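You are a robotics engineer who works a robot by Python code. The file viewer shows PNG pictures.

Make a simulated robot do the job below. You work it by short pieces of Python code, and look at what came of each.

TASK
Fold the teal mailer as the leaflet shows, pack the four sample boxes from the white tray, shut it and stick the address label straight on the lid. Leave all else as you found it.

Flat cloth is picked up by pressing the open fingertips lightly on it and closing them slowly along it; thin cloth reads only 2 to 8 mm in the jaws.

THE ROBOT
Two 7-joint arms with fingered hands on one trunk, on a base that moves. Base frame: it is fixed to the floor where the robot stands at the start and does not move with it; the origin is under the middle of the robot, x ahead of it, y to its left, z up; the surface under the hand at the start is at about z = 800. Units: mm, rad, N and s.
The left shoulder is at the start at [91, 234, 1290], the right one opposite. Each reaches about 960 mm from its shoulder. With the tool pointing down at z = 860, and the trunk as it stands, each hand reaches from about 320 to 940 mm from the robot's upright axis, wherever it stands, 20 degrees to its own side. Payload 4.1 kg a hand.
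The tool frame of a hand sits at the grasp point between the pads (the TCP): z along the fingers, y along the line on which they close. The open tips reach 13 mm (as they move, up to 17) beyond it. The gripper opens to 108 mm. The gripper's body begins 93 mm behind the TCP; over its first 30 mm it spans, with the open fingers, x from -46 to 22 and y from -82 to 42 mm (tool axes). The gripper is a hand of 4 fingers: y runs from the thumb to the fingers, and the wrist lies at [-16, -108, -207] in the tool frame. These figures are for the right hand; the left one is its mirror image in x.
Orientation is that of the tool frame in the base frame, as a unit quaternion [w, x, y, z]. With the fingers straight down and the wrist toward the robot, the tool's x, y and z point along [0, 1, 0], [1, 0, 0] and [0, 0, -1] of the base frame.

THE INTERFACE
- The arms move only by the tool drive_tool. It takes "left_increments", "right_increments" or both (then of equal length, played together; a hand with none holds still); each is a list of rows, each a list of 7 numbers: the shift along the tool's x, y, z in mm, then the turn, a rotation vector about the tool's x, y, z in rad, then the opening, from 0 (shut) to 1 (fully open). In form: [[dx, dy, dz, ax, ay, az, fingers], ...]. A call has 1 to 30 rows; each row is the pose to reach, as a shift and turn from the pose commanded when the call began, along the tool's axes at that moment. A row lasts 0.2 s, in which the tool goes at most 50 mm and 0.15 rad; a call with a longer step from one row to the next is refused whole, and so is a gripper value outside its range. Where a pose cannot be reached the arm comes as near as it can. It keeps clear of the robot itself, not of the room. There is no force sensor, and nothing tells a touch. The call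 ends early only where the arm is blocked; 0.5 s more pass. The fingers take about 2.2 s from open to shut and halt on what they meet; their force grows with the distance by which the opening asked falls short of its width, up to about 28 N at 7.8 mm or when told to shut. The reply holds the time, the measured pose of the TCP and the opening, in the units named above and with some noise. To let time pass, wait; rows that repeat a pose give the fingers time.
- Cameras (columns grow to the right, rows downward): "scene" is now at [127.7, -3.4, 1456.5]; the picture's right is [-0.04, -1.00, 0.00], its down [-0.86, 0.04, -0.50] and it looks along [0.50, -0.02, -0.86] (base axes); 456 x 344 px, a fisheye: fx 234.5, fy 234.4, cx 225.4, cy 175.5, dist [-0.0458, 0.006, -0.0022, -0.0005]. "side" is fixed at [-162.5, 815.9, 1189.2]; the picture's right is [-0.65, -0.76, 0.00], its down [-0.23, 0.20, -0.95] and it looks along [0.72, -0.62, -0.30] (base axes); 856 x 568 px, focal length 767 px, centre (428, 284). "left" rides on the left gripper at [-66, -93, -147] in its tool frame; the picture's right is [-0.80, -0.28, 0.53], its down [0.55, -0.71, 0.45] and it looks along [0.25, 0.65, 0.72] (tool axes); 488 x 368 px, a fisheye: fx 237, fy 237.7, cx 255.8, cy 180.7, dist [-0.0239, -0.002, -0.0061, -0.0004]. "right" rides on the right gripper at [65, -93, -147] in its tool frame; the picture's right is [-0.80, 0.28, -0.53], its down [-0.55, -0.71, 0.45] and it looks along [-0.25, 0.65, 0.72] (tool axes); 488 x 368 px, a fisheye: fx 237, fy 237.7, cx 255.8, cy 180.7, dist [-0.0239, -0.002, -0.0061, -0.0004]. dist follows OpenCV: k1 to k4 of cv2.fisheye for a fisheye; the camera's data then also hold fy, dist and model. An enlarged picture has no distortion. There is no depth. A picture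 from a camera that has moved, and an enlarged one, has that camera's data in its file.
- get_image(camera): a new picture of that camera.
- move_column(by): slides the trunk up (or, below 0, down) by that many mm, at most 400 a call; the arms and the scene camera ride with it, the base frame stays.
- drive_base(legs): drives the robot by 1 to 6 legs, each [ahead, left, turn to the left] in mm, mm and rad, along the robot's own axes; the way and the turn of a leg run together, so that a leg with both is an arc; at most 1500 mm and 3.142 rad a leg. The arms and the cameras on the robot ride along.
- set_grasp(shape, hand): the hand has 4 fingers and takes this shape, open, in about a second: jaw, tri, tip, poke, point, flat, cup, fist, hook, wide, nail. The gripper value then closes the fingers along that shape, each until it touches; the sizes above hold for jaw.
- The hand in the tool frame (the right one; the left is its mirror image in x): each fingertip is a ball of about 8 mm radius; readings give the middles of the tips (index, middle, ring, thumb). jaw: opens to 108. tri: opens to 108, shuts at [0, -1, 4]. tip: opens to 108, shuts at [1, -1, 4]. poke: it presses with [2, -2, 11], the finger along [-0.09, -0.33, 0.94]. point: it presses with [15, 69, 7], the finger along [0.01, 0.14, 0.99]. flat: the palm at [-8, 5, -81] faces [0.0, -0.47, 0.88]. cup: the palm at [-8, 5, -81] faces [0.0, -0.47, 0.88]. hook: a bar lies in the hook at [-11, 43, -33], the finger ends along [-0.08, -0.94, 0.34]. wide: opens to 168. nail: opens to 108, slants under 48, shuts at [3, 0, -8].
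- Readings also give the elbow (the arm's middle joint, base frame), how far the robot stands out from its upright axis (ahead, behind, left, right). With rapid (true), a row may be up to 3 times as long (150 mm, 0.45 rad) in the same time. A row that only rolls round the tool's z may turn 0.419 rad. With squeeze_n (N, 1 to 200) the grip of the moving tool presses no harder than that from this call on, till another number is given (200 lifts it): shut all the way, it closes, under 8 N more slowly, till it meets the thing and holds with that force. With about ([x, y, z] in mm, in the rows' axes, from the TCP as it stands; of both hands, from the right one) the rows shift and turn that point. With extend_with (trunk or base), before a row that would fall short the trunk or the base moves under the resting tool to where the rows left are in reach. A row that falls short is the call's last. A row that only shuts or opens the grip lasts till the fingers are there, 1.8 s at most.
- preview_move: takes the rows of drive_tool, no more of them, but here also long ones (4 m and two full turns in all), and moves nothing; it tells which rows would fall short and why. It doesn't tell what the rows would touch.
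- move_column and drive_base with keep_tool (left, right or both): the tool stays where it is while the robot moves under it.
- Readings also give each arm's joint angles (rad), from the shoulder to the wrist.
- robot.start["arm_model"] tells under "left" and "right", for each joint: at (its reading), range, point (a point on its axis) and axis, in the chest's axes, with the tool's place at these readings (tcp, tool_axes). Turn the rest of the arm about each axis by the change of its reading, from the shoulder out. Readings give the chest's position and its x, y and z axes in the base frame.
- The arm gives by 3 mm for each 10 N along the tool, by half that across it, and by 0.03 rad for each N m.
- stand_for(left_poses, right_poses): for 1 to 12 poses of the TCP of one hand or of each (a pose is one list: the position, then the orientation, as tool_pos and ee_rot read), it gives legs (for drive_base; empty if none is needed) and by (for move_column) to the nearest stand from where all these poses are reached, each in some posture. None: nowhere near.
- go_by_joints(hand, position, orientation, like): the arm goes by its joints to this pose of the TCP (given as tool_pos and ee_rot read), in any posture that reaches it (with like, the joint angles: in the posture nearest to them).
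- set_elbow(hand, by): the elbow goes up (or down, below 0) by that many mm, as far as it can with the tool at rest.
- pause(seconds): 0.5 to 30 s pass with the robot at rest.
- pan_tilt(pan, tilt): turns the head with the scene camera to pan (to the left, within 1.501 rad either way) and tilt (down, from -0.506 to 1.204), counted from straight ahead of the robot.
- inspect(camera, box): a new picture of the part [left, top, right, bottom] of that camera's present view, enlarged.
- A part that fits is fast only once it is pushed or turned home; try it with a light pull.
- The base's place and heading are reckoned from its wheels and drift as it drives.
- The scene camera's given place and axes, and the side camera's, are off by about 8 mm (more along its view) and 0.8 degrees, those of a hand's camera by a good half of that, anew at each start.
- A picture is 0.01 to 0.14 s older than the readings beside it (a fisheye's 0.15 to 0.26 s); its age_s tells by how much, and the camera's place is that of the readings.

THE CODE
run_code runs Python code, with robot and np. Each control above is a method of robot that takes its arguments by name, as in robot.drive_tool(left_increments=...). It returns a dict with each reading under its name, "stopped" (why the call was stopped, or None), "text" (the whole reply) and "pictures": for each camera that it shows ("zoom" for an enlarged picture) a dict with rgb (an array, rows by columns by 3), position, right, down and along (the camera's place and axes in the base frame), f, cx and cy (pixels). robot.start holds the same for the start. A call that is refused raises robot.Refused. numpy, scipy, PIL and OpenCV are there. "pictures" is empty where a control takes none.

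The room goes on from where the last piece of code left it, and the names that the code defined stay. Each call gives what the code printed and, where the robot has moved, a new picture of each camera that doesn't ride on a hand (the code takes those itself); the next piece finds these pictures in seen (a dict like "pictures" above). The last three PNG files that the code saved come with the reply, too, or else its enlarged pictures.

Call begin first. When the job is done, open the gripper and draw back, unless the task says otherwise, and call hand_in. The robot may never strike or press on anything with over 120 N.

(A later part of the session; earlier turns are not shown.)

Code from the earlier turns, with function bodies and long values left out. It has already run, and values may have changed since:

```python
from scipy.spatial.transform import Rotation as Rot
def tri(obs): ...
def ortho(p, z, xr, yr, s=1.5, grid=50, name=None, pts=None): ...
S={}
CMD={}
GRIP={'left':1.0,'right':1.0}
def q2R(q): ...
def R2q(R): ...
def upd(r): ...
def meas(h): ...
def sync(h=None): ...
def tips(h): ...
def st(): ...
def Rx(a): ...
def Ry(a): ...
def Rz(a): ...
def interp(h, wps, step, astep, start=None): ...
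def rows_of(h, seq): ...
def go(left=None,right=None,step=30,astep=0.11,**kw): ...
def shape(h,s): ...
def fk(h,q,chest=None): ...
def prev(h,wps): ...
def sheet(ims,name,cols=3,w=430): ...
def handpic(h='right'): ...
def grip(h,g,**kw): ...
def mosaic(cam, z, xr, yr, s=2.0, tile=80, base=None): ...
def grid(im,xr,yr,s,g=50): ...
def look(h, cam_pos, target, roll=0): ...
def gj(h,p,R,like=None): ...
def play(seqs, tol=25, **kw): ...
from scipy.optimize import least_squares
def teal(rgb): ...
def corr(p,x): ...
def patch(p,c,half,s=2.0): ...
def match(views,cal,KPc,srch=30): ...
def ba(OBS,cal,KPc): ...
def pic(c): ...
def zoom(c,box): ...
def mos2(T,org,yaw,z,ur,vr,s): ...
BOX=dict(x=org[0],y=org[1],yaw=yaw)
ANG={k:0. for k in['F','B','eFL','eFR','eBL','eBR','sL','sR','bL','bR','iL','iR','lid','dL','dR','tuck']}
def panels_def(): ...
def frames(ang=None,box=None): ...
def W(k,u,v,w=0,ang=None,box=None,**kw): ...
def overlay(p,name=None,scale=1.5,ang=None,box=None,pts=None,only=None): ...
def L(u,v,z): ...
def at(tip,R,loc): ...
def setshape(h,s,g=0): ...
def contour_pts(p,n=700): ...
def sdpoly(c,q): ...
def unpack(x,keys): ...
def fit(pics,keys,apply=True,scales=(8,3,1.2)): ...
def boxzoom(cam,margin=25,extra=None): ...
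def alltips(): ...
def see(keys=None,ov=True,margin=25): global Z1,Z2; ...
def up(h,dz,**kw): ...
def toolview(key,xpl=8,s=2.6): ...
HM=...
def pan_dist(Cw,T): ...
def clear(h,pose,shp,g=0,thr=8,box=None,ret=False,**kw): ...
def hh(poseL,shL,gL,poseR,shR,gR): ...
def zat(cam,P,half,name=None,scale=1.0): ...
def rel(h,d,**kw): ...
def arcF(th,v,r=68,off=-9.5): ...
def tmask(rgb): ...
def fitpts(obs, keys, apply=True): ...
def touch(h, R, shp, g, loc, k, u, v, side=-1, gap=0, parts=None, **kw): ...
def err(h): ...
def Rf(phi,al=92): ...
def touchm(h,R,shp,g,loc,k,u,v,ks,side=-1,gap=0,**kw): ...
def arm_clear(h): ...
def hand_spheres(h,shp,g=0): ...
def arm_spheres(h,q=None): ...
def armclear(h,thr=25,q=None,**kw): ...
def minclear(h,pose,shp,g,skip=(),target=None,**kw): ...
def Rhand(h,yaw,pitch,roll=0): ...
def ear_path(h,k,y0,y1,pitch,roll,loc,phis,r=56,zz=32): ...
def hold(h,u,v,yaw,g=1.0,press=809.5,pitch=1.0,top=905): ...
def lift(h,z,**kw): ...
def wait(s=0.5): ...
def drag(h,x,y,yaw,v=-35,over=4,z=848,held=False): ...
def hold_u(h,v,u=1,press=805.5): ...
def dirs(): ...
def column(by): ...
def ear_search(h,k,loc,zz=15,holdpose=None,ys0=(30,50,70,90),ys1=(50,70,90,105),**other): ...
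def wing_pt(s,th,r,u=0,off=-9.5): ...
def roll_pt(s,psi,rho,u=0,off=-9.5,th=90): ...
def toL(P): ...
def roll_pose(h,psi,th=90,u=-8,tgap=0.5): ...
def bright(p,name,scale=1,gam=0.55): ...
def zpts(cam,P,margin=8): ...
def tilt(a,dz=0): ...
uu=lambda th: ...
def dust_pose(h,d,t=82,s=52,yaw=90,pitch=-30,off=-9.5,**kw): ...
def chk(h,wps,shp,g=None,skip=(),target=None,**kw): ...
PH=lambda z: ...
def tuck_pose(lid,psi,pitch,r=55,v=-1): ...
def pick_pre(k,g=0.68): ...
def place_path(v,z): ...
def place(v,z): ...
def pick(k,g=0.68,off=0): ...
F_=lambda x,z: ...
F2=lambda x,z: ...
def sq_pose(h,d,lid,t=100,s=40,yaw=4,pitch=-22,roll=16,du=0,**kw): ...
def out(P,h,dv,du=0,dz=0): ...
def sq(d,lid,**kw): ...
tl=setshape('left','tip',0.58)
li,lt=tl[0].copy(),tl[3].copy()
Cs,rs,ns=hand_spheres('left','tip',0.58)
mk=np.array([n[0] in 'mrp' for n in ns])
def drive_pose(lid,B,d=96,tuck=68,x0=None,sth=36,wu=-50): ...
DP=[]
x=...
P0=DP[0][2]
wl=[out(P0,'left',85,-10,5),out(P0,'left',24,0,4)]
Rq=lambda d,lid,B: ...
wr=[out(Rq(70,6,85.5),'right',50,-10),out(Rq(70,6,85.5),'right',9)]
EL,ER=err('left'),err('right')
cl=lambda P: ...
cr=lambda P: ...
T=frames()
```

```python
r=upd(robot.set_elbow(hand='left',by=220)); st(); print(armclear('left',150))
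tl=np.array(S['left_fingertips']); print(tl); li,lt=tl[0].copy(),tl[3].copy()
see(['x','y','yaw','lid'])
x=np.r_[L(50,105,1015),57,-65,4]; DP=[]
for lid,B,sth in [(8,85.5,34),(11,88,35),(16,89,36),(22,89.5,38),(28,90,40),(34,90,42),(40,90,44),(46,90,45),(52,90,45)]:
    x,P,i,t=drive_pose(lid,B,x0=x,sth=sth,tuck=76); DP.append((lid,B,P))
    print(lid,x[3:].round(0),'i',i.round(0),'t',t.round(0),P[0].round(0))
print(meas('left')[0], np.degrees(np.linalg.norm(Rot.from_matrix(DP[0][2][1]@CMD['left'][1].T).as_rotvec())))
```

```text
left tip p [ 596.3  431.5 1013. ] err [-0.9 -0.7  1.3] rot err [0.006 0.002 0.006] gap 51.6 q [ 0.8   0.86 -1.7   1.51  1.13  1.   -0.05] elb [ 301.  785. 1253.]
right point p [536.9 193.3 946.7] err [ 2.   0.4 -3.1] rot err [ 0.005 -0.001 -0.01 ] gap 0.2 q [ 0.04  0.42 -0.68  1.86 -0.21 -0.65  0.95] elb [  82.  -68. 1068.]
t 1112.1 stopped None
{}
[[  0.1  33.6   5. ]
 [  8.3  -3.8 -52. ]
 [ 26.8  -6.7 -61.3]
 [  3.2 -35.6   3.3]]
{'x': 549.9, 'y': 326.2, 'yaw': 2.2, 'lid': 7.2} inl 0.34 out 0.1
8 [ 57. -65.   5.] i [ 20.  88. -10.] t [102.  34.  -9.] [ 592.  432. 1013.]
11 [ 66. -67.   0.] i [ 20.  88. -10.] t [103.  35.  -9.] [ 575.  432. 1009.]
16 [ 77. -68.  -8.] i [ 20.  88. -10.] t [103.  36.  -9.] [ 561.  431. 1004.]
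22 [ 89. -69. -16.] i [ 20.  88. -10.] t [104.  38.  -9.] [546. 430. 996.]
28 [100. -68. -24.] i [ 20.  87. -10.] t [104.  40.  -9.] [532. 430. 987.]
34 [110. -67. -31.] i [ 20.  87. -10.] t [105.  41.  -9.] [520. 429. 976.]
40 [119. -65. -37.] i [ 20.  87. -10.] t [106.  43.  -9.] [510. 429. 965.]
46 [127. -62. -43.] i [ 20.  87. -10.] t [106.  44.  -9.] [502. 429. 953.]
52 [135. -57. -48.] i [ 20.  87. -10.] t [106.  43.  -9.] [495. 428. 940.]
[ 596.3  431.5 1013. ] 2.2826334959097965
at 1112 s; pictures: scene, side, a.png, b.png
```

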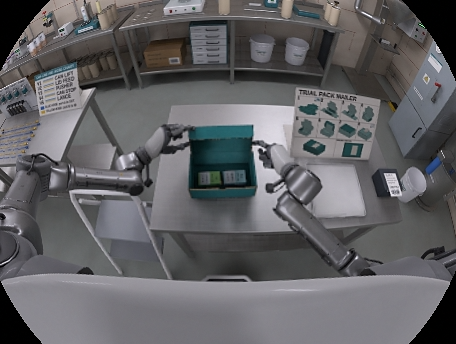

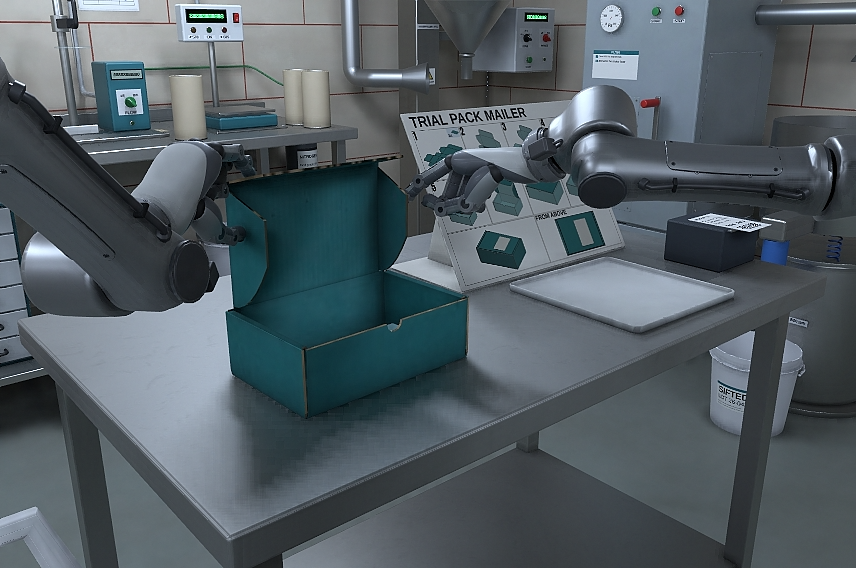

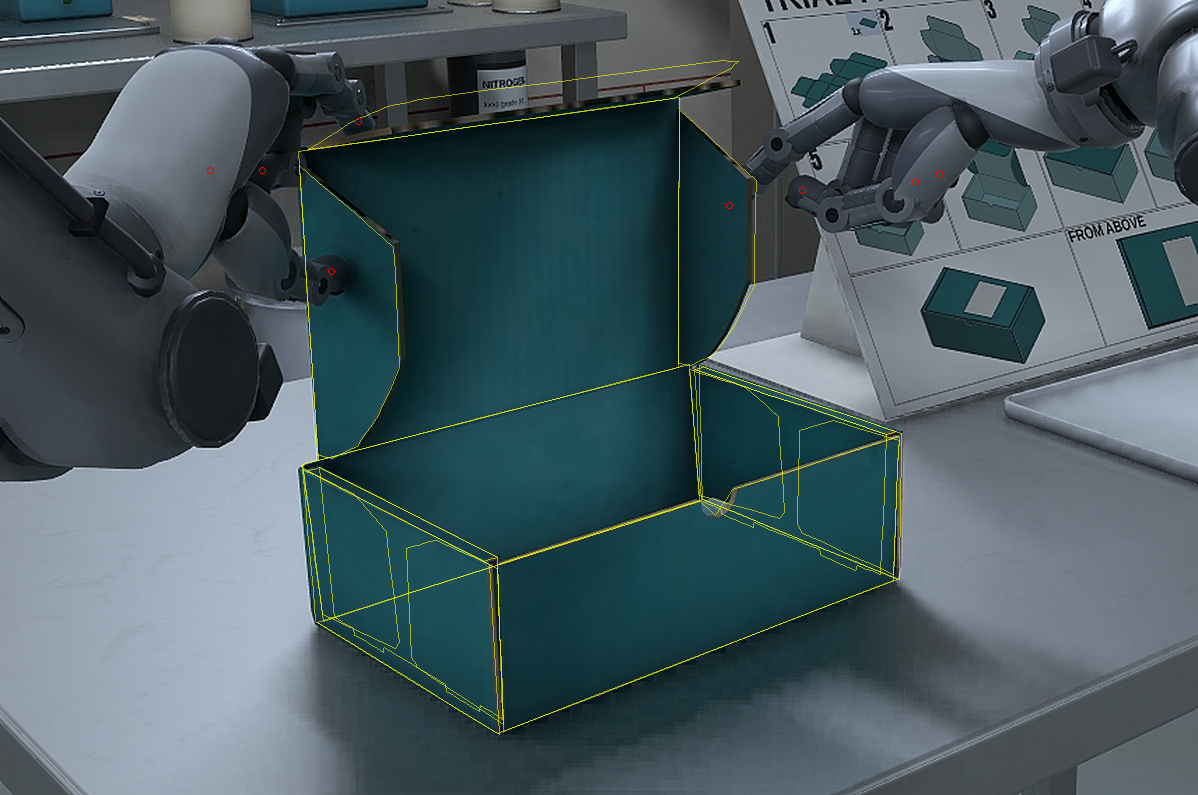

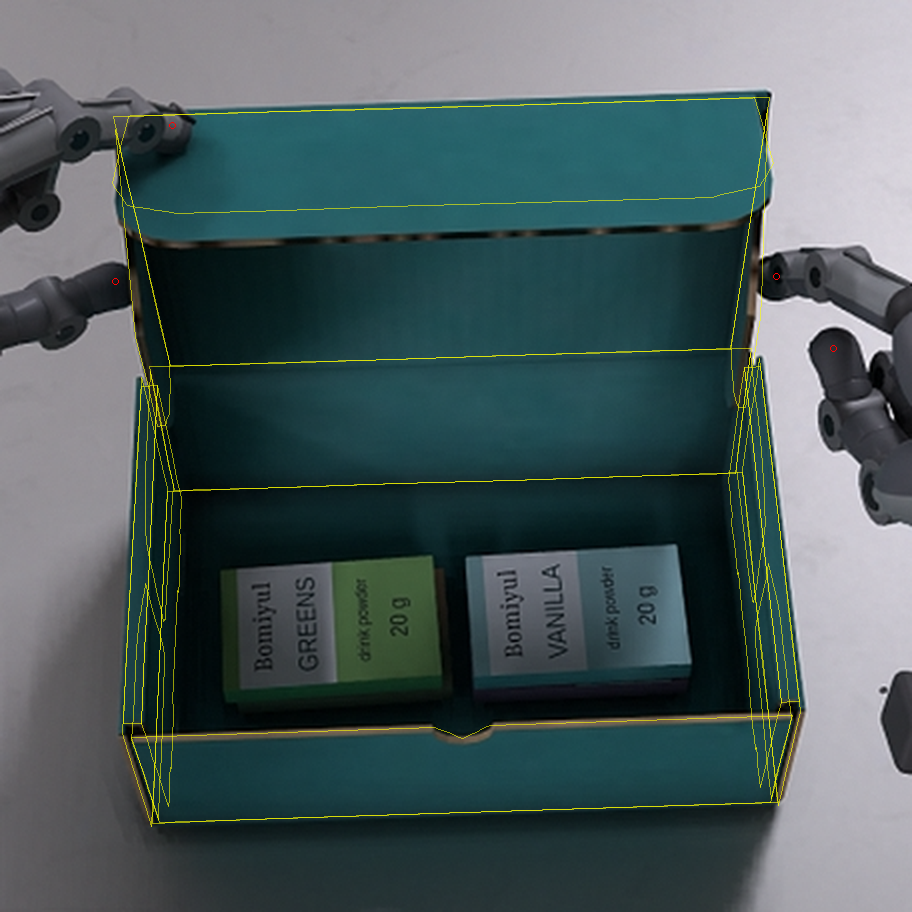

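```python
def lock(wl,wr,step=5,astep=0.06):
    sl,sr=[],[]; pl,pr=CMD['left'],CMD['right']
    for a,b in zip(wl,wr):
        n=max(len(interp('left',[a],step,astep,pl)),len(interp('right',[b],step,astep,pr)))
        for h,p0,p1,s in(('left',pl,a,sl),('right',pr,b,sr)):
            rv=Rot.from_matrix(p0[1].T@p1[1]).as_rotvec()
            for i in range(1,n+1): s.append((p0[0]+(p1[0]-p0[0])*i/n,p0[1]@Rot.from_rotvec(rv*i/n).as_matrix(),GRIP[h]))
        pl,pr=a,b
    play({'left':sl,'right':sr})
EL=np.array([-0.5,-0.5,0.5])
lock([cl(d[2]) for d in DP[:5]],[cr(Rq(96,d[0],d[1])) for d in DP[:5]]); wait()
ANG.update(lid=26,B=89,tuck=80)
see(['x','y','yaw','lid','tuck']); st(); print(armclear('left',100))
T=frames()
print((np.linalg.inv(T['tuck'])@np.r_[tips('left')[0],1])[:3].round(1),(np.linalg.inv(T['dL'])@np.r_[tips('left')[3],1])[:3].round(1),(np.linalg.inv(T['dR'])@np.r_[tips('right')[0],1])[:3].round(1))
```

```text
{'x': 547.5, 'y': 326.6, 'yaw': 3.1, 'lid': 28.9, 'tuck': 71.3} inl 0.34 out 0.11
left tip p [530.5 430.2 987. ] err [-1.6 -0.2  0.9] rot err [ 0.003 -0.002  0.003] gap 51.2 q [ 0.8   0.78 -1.86  1.25  0.78  1.33  0.06] elb [ 307.  763. 1233.]
right point p [492.8 191.1 919.4] err [ 1.3  0.8 -2.2] rot err [ 0.005 -0.001 -0.007] gap 0.2 q [-0.08  0.4  -0.68  1.86 -0.31 -0.57  0.97] elb [  35.  -61. 1062.]
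t 1116.6 stopped None
{}
[324.1  87.4  -8.2] [259.3 148.1  -8.6] [ 253.2 -147.2   -8.6]
at 1117 s; pictures: scene, side, a.png, b.png
```

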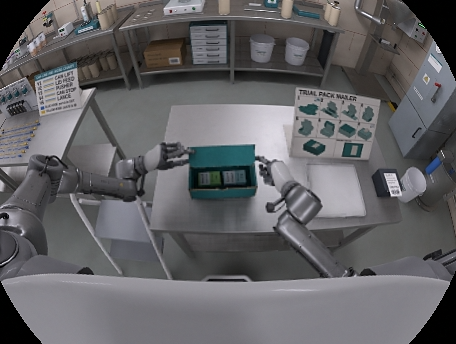

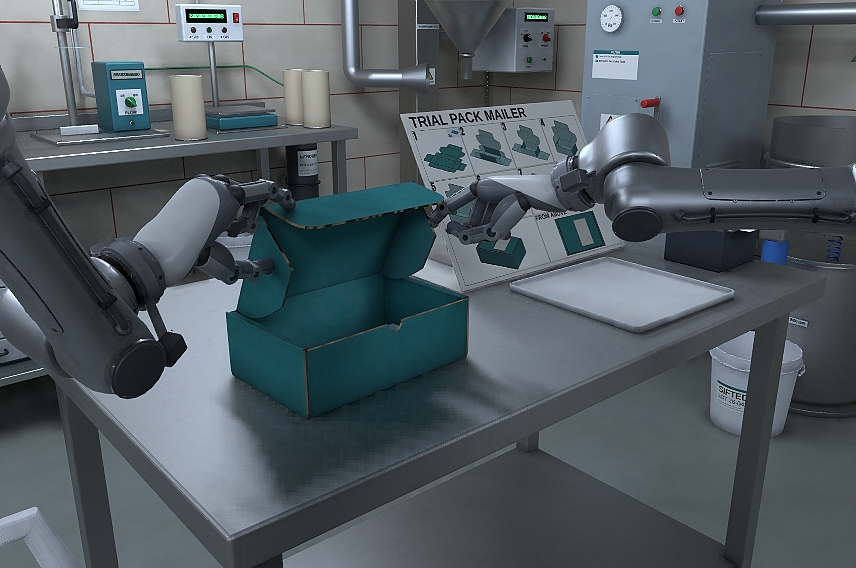

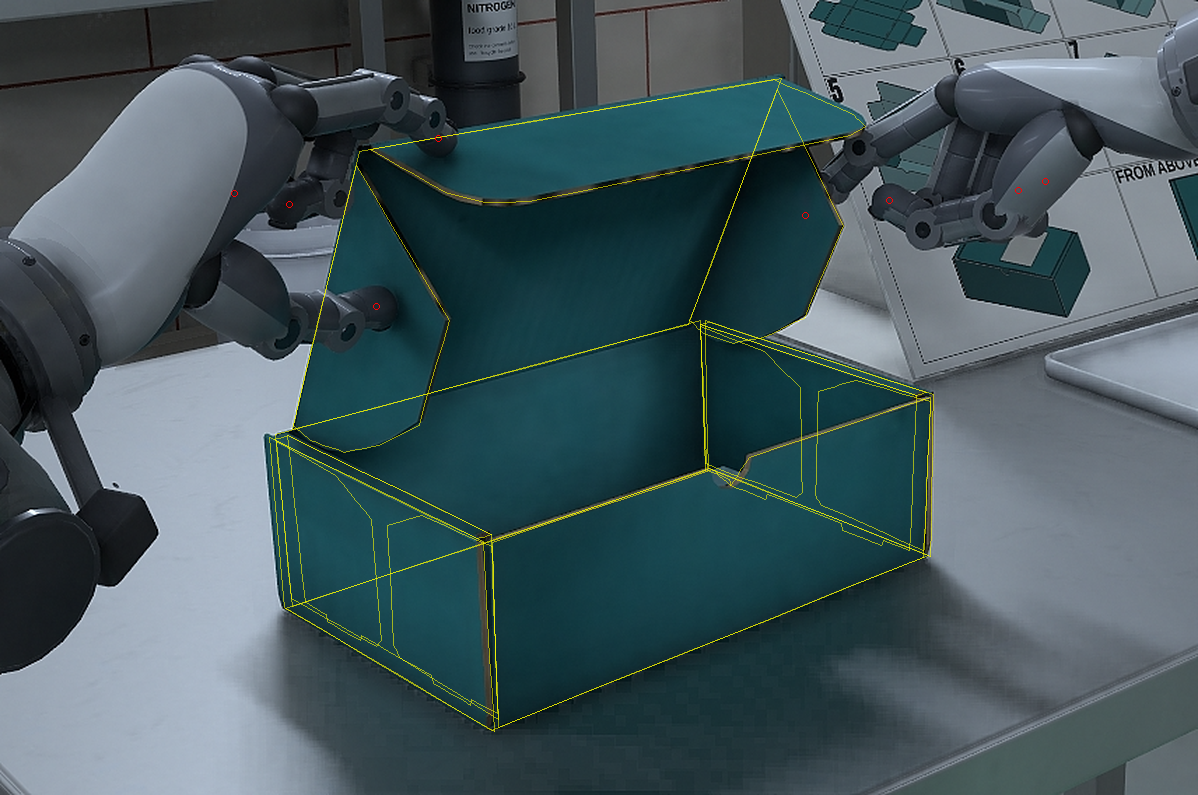

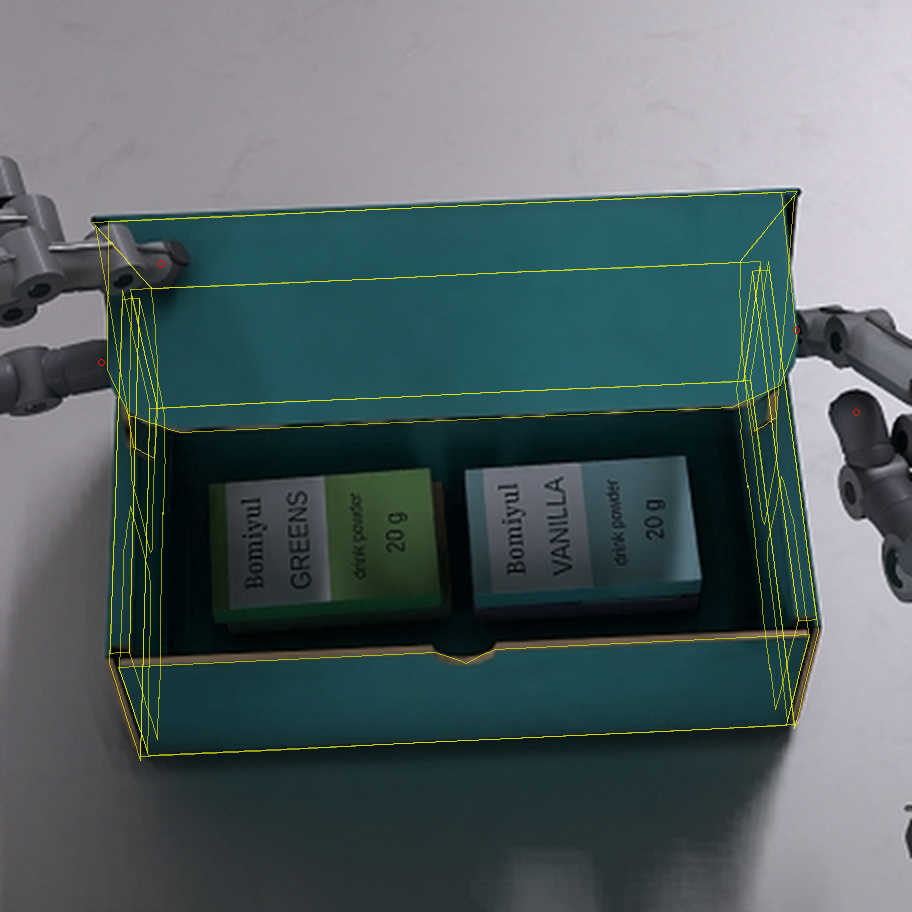

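```python
x,P,i,t=drive_pose(57,90,x0=x,sth=43,tuck=76); 
BOXs=dict(BOX); BOX.update(x=549.9,y=326.2,yaw=2.2)
x,P,i,t=drive_pose(57,90,x0=x,sth=43,tuck=76); DP2=DP[5:]+[(57,90,P)]
lock([cl(d[2]) for d in DP2[:2]],[cr(Rq(96,d[0],d[1])) for d in DP2[:2]]); print(armclear('left',100))
lock([cl(d[2]) for d in DP2[2:]],[cr(Rq(96,d[0],d[1])) for d in DP2[2:]]); wait()
BOX.update(BOXs); ANG.update(lid=57,B=89.5,tuck=72)
see(['x','y','yaw','lid','tuck']); st(); print(armclear('left',100))
```

```text
{'table': (90, 3)}
{'x': 543.2, 'y': 328.3, 'yaw': 5.5, 'lid': 56.7, 'tuck': 73.1} inl 0.3 out 0.3
left tip p [489.7 429.6 929.4] err [-1.8  0.9  0.4] rot err [0.006 0.006 0.005] gap 51.6 q [ 0.8   0.62 -1.98  0.9   0.51  1.55 -0.1 ] elb [ 318.  713. 1206.]
right point p [470.8 190.4 871.2] err [ 1.5  1.  -3.7] rot err [ 0.006 -0.003 -0.005] gap 0.0 q [-0.16  0.34 -0.63  1.74 -0.39 -0.42  0.95] elb [  -0.  -38. 1059.]
t 1121.4 stopped None
{'table': (80, 3), 'stool': (82, 2)}
at 1121 s; pictures: scene, side, a.png, b.png
```

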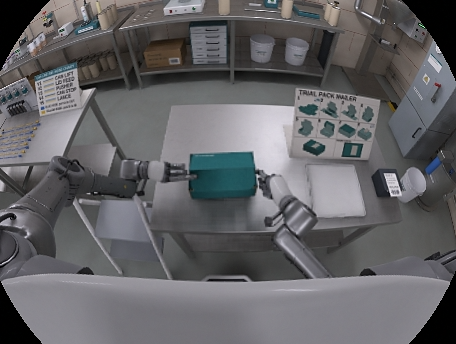

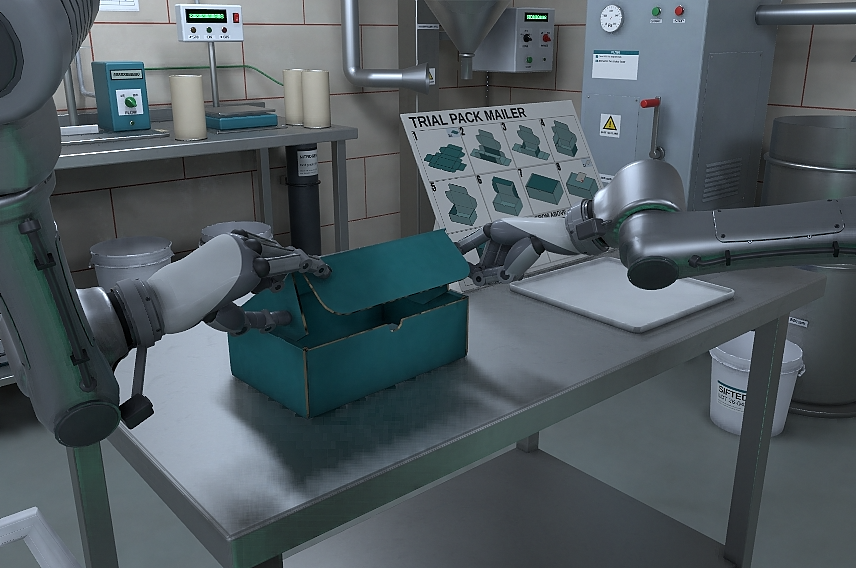

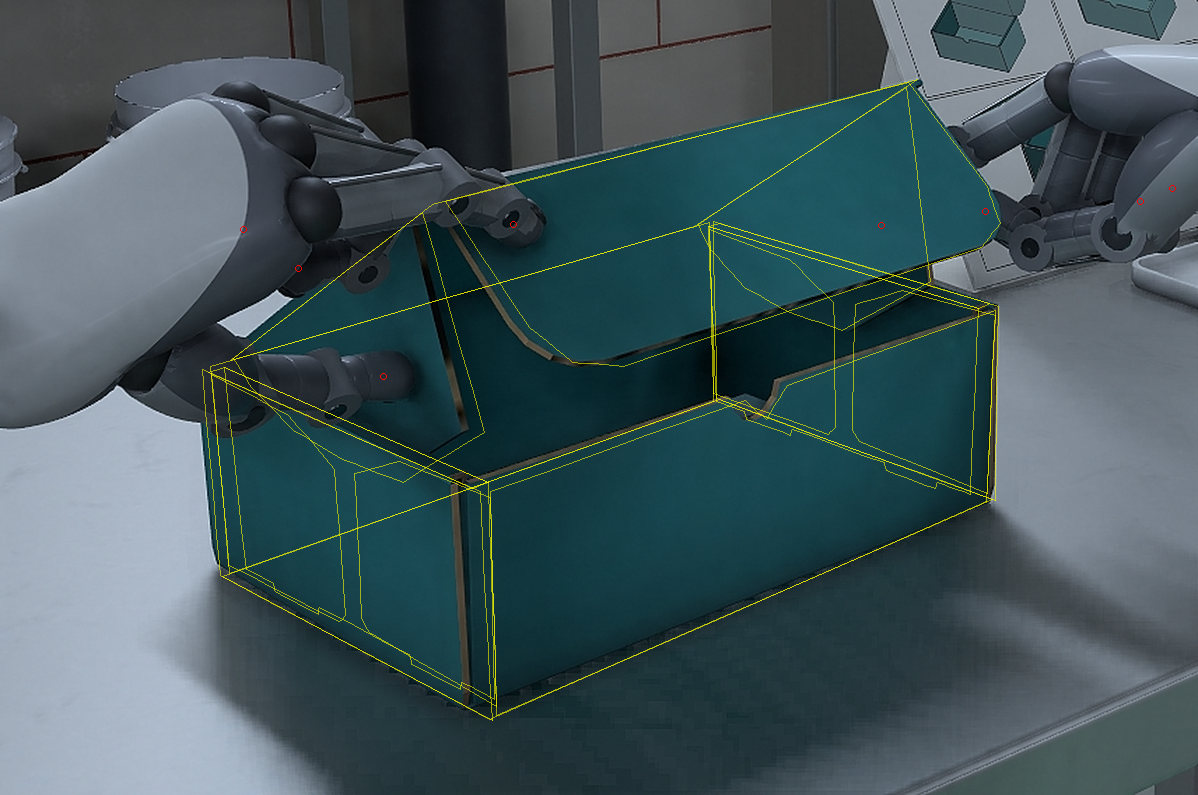

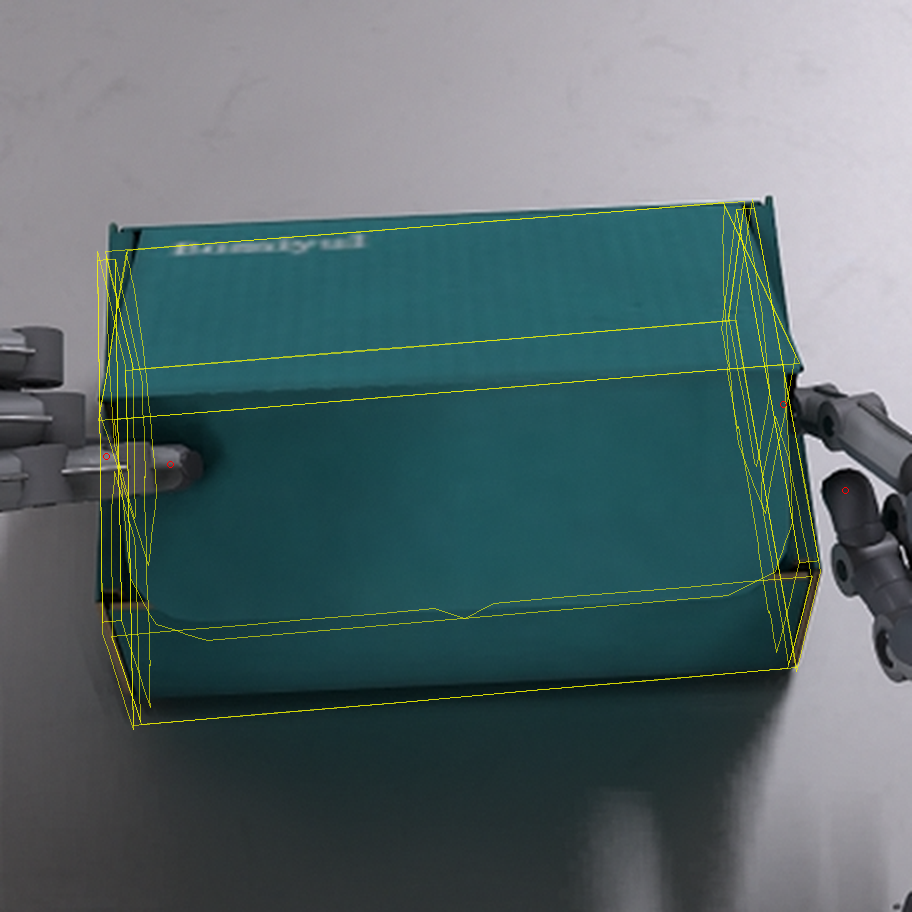

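```python
BOX.update(x=549,y=326.5,yaw=2.8)
obs=[(Z1,1.4,457,480,'sL',-78,200.5),(Z1,1.4,996,307,'sR',-78,-200.5),(Z1,1.4,991,499,'sR',-78,-120),(Z1,1.4,919,82,'lid',305,-111),
(Z2,2,114,225,'sL',78,200.5),(Z2,2,770,198,'sR',78,-200.5),(Z2,2,818,570,'sR',-78,-200.5),(Z2,2,100,602,'sL',-78,200.5),(Z2,2,801,369,'lid',305,-111),(Z2,2,104,400,'lid',305,111)]
fitpts(obs,['x','y','yaw','lid'])
ANG.update(dL=90,dR=90)
ud,vd=dirs()
go(right=out(CMD['right'],'right',50,-5,10),step=12)
go(right=(L(-120,-190,975),Rhand('right',10,-15)),step=25)
tr=setshape('right','jaw',0.62); print(tr); rt=tr[3].copy()
def tk_pose(lid,psi,pitch,r=38,v=0,off=-9.3):
    return at(W('tuck',304.5+r,v,off,lid=lid,tuck=psi),Rhand('right',0,pitch),rt)
for lid,psi,pi in [(56,72,-3),(56,90,-6),(57,105,-10),(62,105,-14),(69,104,-21)]:
    P=tk_pose(lid,psi,pi); print(lid,psi,P[0].round(0),clear('right',P,'jaw',0.62,thr=14,lid=lid,tuck=psi),hh(meas('left'),'tip',0.5,P,'jaw',0.62))
see()
```

```text
{'x': 549.1, 'y': 326.1, 'yaw': 3.0, 'lid': 57.6} res 1.8
[[  9.1  40.5   5.7]
 [ -9.8  40.7   4.1]
 [-28.3  41.8   0.2]
 [ -3.6 -40.5   2.5]]
56 72 [508. 327. 953.] {'lid': {'rtip': 9, 'i2': 9, 'itip': 6, 'mtip': 6, 'm2': 10, 'r2': 12}, 'tuck': {'ttip': 0, 't2': 5}} (73, 'itip', 't2')
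56 90 [514. 328. 945.] {'lid': {'rtip': 7, 'i2': 7, 'itip': 4, 'mtip': 4, 'm2': 9, 'r2': 10}, 'tuck': {'ttip': 0, 't2': 4}} (71, 'itip', 't1')
57 105 [521. 328. 938.] {'lid': {'rtip': 9, 'i2': 9, 'itip': 6, 'mtip': 6, 'm2': 11, 'r2': 12}, 'tuck': {'ttip': 0, 't2': 3}} (69, 'itip', 't1')
62 105 [516. 328. 928.] {'lid': {'rtip': 8, 'i2': 8, 'itip': 5, 'mtip': 5, 'm2': 10, 'r2': 11}, 'tuck': {'ttip': 0, 't2': 3}} (68, 'itip', 't1')
69 104 [510. 328. 915.] {'F': {'ttip': 12}, 'lid': {'rtip': 8, 'i2': 8, 'itip': 5, 'mtip': 5, 'm2': 10, 'r2': 11}, 'tuck': {'ttip': 0, 't2': 3}} (70, 'itip', 't0')
at 1127 s; pictures: scene, side, a.png, b.png
```

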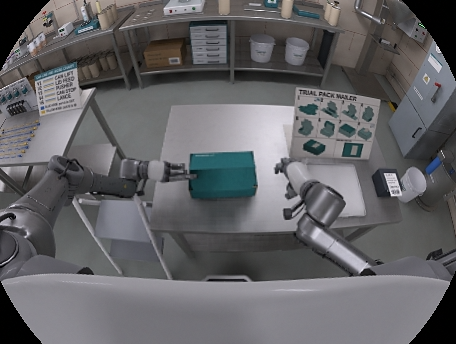

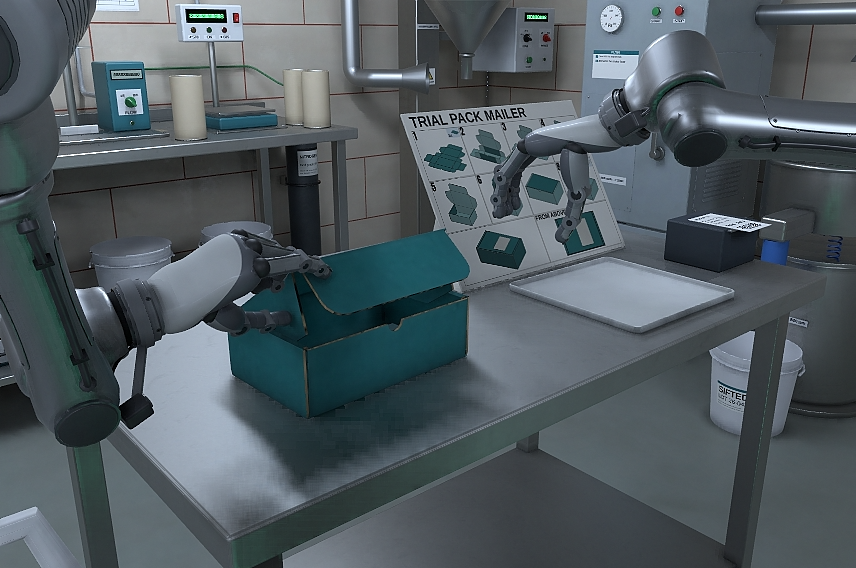

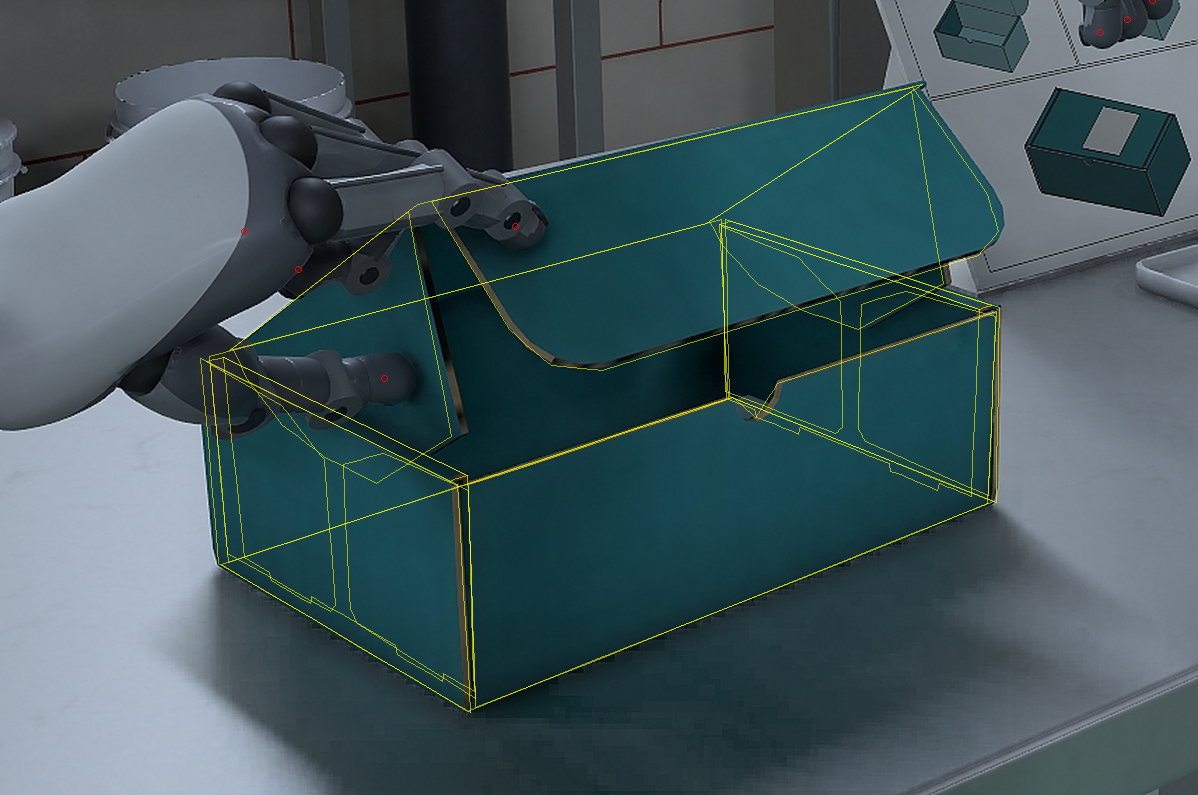

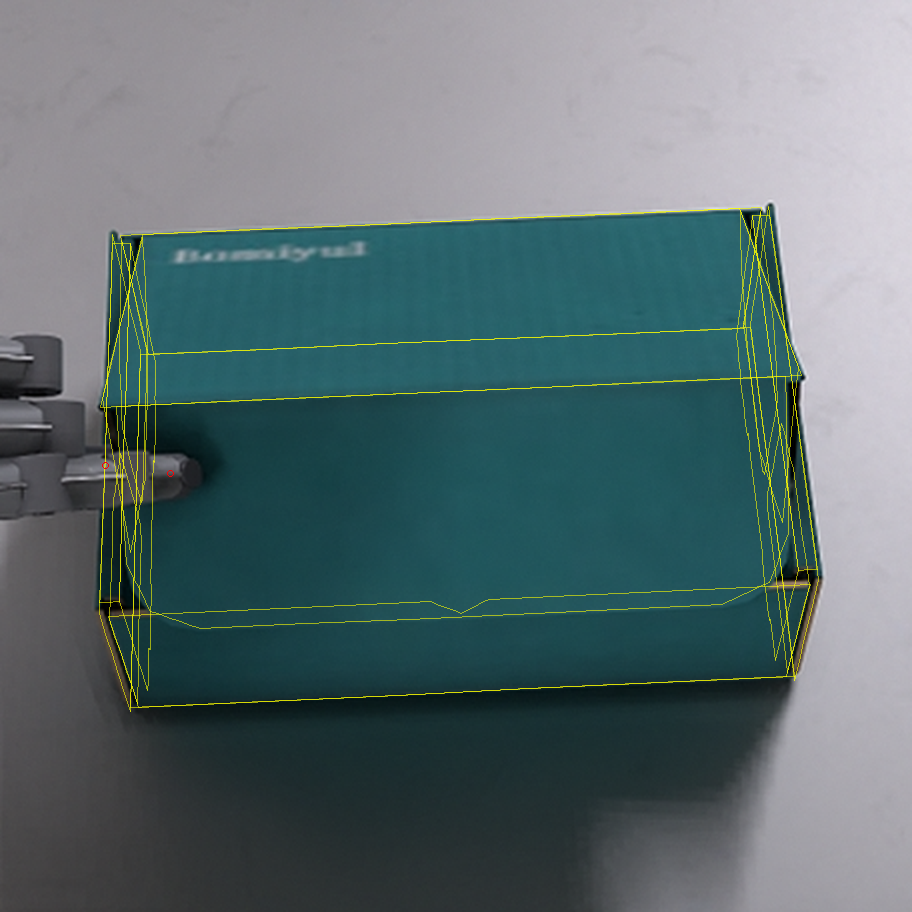

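```python
Pg=tk_pose(56,64,0,off=-11)
print(clear('right',Pg,'jaw',0.62,thr=14,tuck=65))
w=[(Pg[0]+[-15,0,70],Pg[1]),(Pg[0]+[-3,0,14],Pg[1])]
print(chk('right',w,'jaw',0.62))
go(right=w,step=20); wait(); ER=err('right'); print(ER)
go(right=cr(Pg),step=4)
n=-frames()['tuck'][:3,2]
go(left=[(CMD['left'][0]+vd*8+n*3,CMD['left'][1]),(CMD['left'][0]+vd*45+n*8+[0,0,5],CMD['left'][1]),(CMD['left'][0]+vd*60+[0,0,50],CMD['left'][1])],step=6)
wait(); ANG.update(tuck=66,dL=88.7,dR=88.7)
see(['lid','tuck']); st(); print(armclear('left',100))
```

```text
{'lid': {'rtip': 12, 'i2': 12, 'itip': 9, 'mtip': 9, 'm2': 13}, 'tuck': {'ttip': 5, 't2': 10}}
((19.1, 'lid', 'mtip'), 34, 35)
[ 0.6 -0.4 -3.3]
{'lid': 54.5, 'tuck': 66.7} inl 0.33 out 0.13
left tip p [486.6 487.7 980.3] err [-1.8 -1.   1.3] rot err [0.003 0.004 0.005] gap 63.7 q [ 0.86  0.82 -1.98  1.1   0.47  1.55 -0.1 ] elb [ 312.  772. 1256.]
right jaw p [505.9 329.4 956.7] err [ 1.1  1.6 -4.2] rot err [ 0.    -0.003 -0.008] gap 68.3 q [ 0.44  0.22 -1.04  1.8  -0.1  -1.52  1.14] elb [ 224.   26. 1090.]
t 1136.2 stopped None
{}
at 1136 s; pictures: scene, side, a.png, b.png
```

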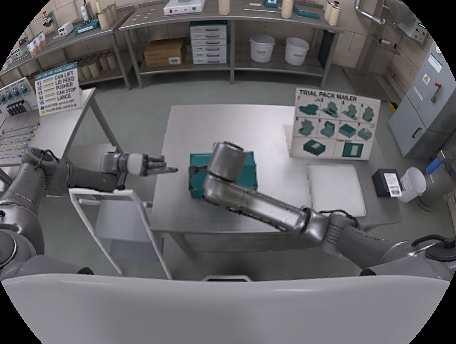

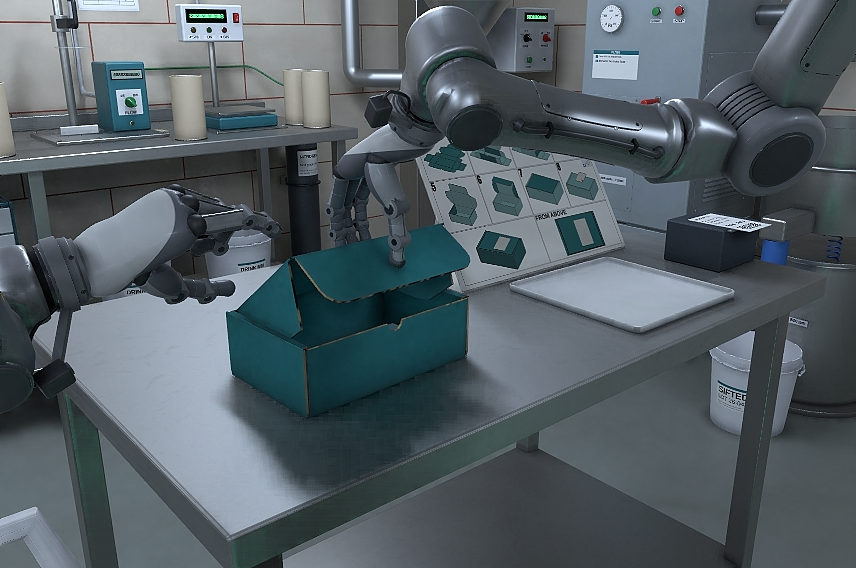

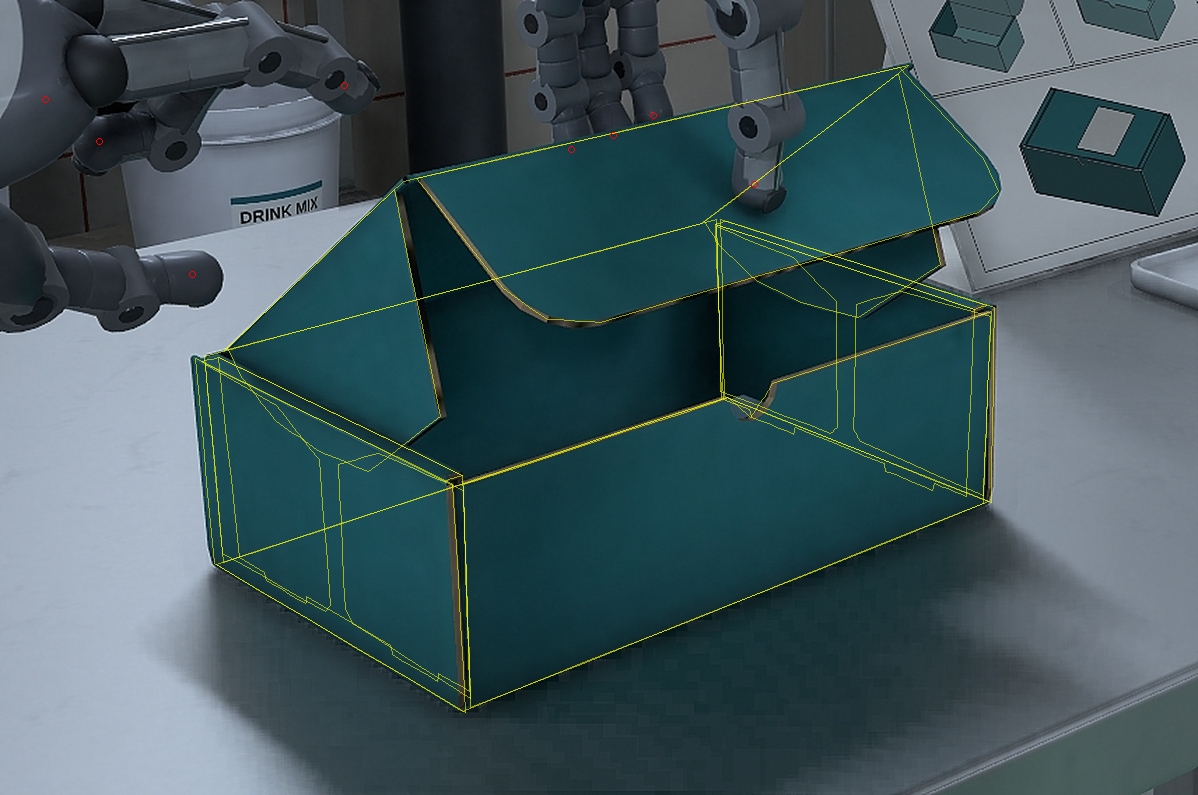

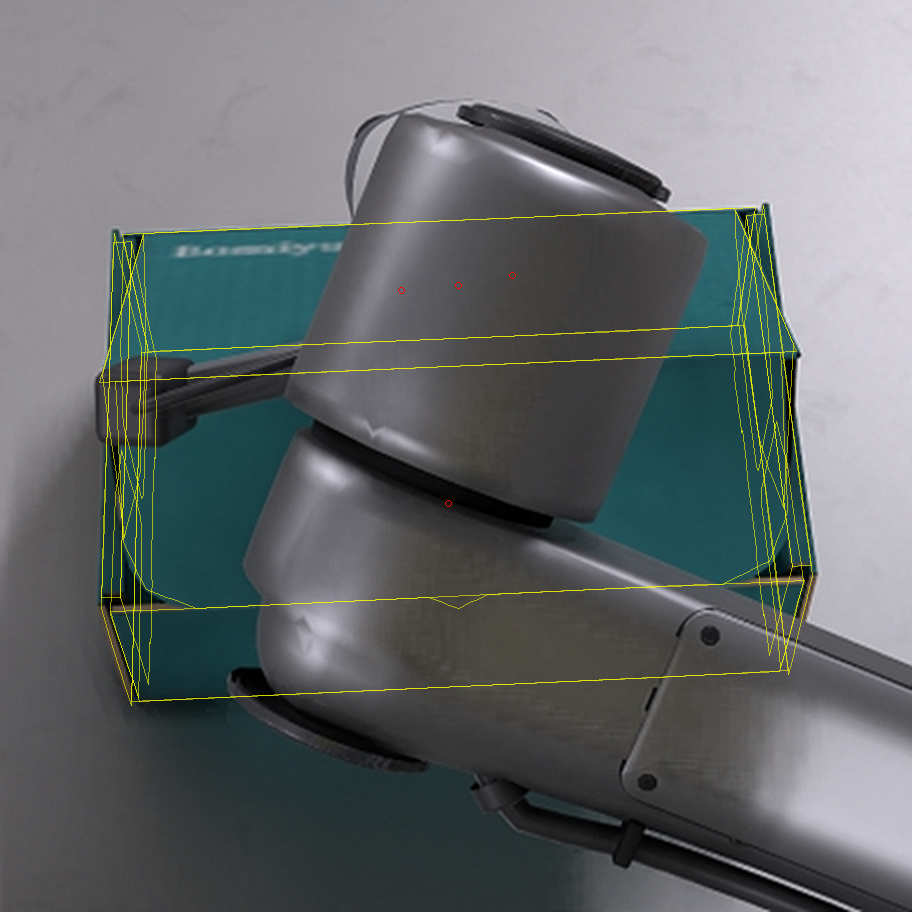

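```python
Rb=Rhand('left',95,-22); BS=lambda u,v,z: at(L(u,v,z),Rb,(-15,67,0))
w=[(L(20,215,985),Rhand('left',90,-35)),BS(100,120,950),BS(100,5,925),BS(96,2,864),BS(87,2,864)]
print(chk('left',w,'point',0),clear('left',w[-1],'point',0,thr=10),hh(w[-1],'point',0,tk_pose(62,105,-14),'jaw',0.62))
column(-130); st()
r=prev('left',w); r=prev('right',[tk_pose(56,90,-6),tk_pose(57,105,-10),tk_pose(69,104,-21)])
```

```text
((1.4, 'B', 'itip'), 55, 56) {'B': {'i1': 3, 'i2': 2, 'itip': 1, 'ttip': 9, 't2': 9}, 'lid': {'i1': 3, 'i2': 2, 'itip': 10, 'ttip': 9, 't2': 9}} (76, 'i1', 'itip')
col err [-1.7 -1.4  1.5] [ 2.1  1.9 -2.6]
left tip p [486.7 487.3 980.5] err [-1.7 -1.4  1.5] rot err [0.005 0.004 0.006] gap 63.7 q [ 1.05  1.09 -1.97  1.55  0.46  1.36 -0.04] elb [ 303.  830. 1231.]
right jaw p [506.9 329.7 958.3] err [ 2.1  1.9 -2.6] rot err [ 0.     0.    -0.006] gap 67.7 q [ 0.58  0.18 -0.93  2.04  0.02 -1.86  1.07] elb [276.  46. 984.]
t 1138.7 stopped None
every row is in reach
left fingertips at the last pose, as now bent (base frame): [[650.0, 357.0, 850.0], [661.0, 417.0, 885.0], [679.0, 422.0, 892.0], [656.0, 431.0, 822.0]]
every row is in reach
right fingertips at the last pose, as now bent (base frame): [[551.0, 339.0, 921.0], [552.0, 320.0, 922.0], [551.0, 302.0, 926.0], [475.0, 323.0, 894.0]]
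at 1139 s; pictures: scene, side
```

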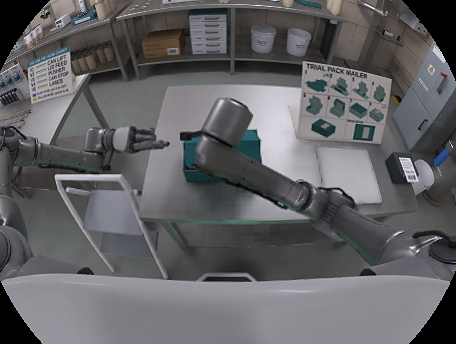

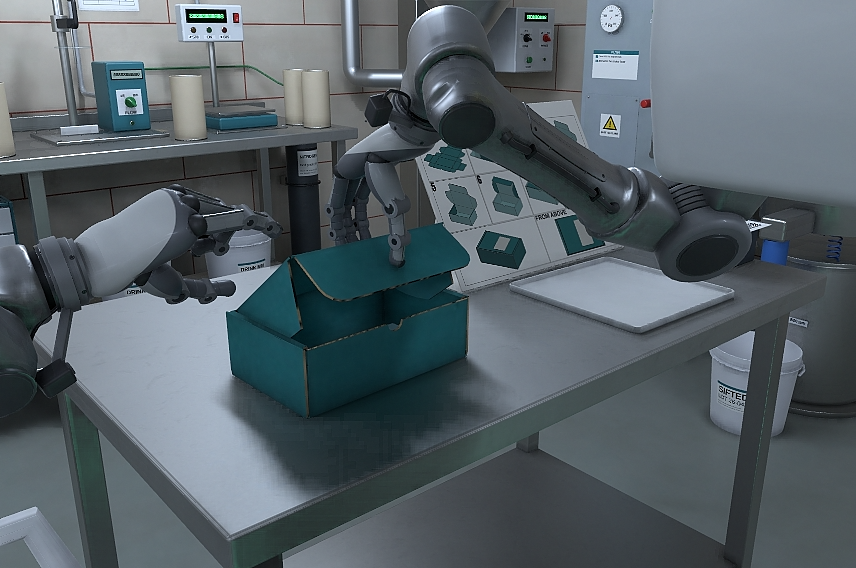

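```python
r=upd(robot.set_elbow(hand='right',by=120))
go(left=w[0],step=20); setshape('left','point',0)
go(left=w[1:4],step=18); wait(); EL=err('left'); print(EL,armclear('left',60))
go(left=cl(w[4]),step=3); wait()
see(['lid','tuck']); st(); print(toL(tips('left')[0]).round(1))
bright(pic('left'),'c.png',1.8,0.7)
```

```text
[-1.4  0.2 -1.4] {}
{'lid': 53.8, 'tuck': 67.2} inl 0.27 out 0.19
left point p [653.5 394.8 840. ] err [-0.9  0.8 -0.3] rot err [ 0.01  -0.     0.002] gap 103.5 q [ 1.22  0.58 -2.12  0.89  0.38  0.93  0.85] elb [ 408.  658. 1195.]
right jaw p [505.8 329.7 957.5] err [ 1.   1.9 -3.4] rot err [-0.001 -0.001 -0.008] gap 66.7 q [ 0.95  0.48 -1.32  2.12  0.37 -1.73  1.61] elb [ 374.  -26. 1106.]
t 1151.7 stopped None
[ 87.    2.2 864.2]
at 1152 s; pictures: scene, side, a.png, b.png, c.png
```

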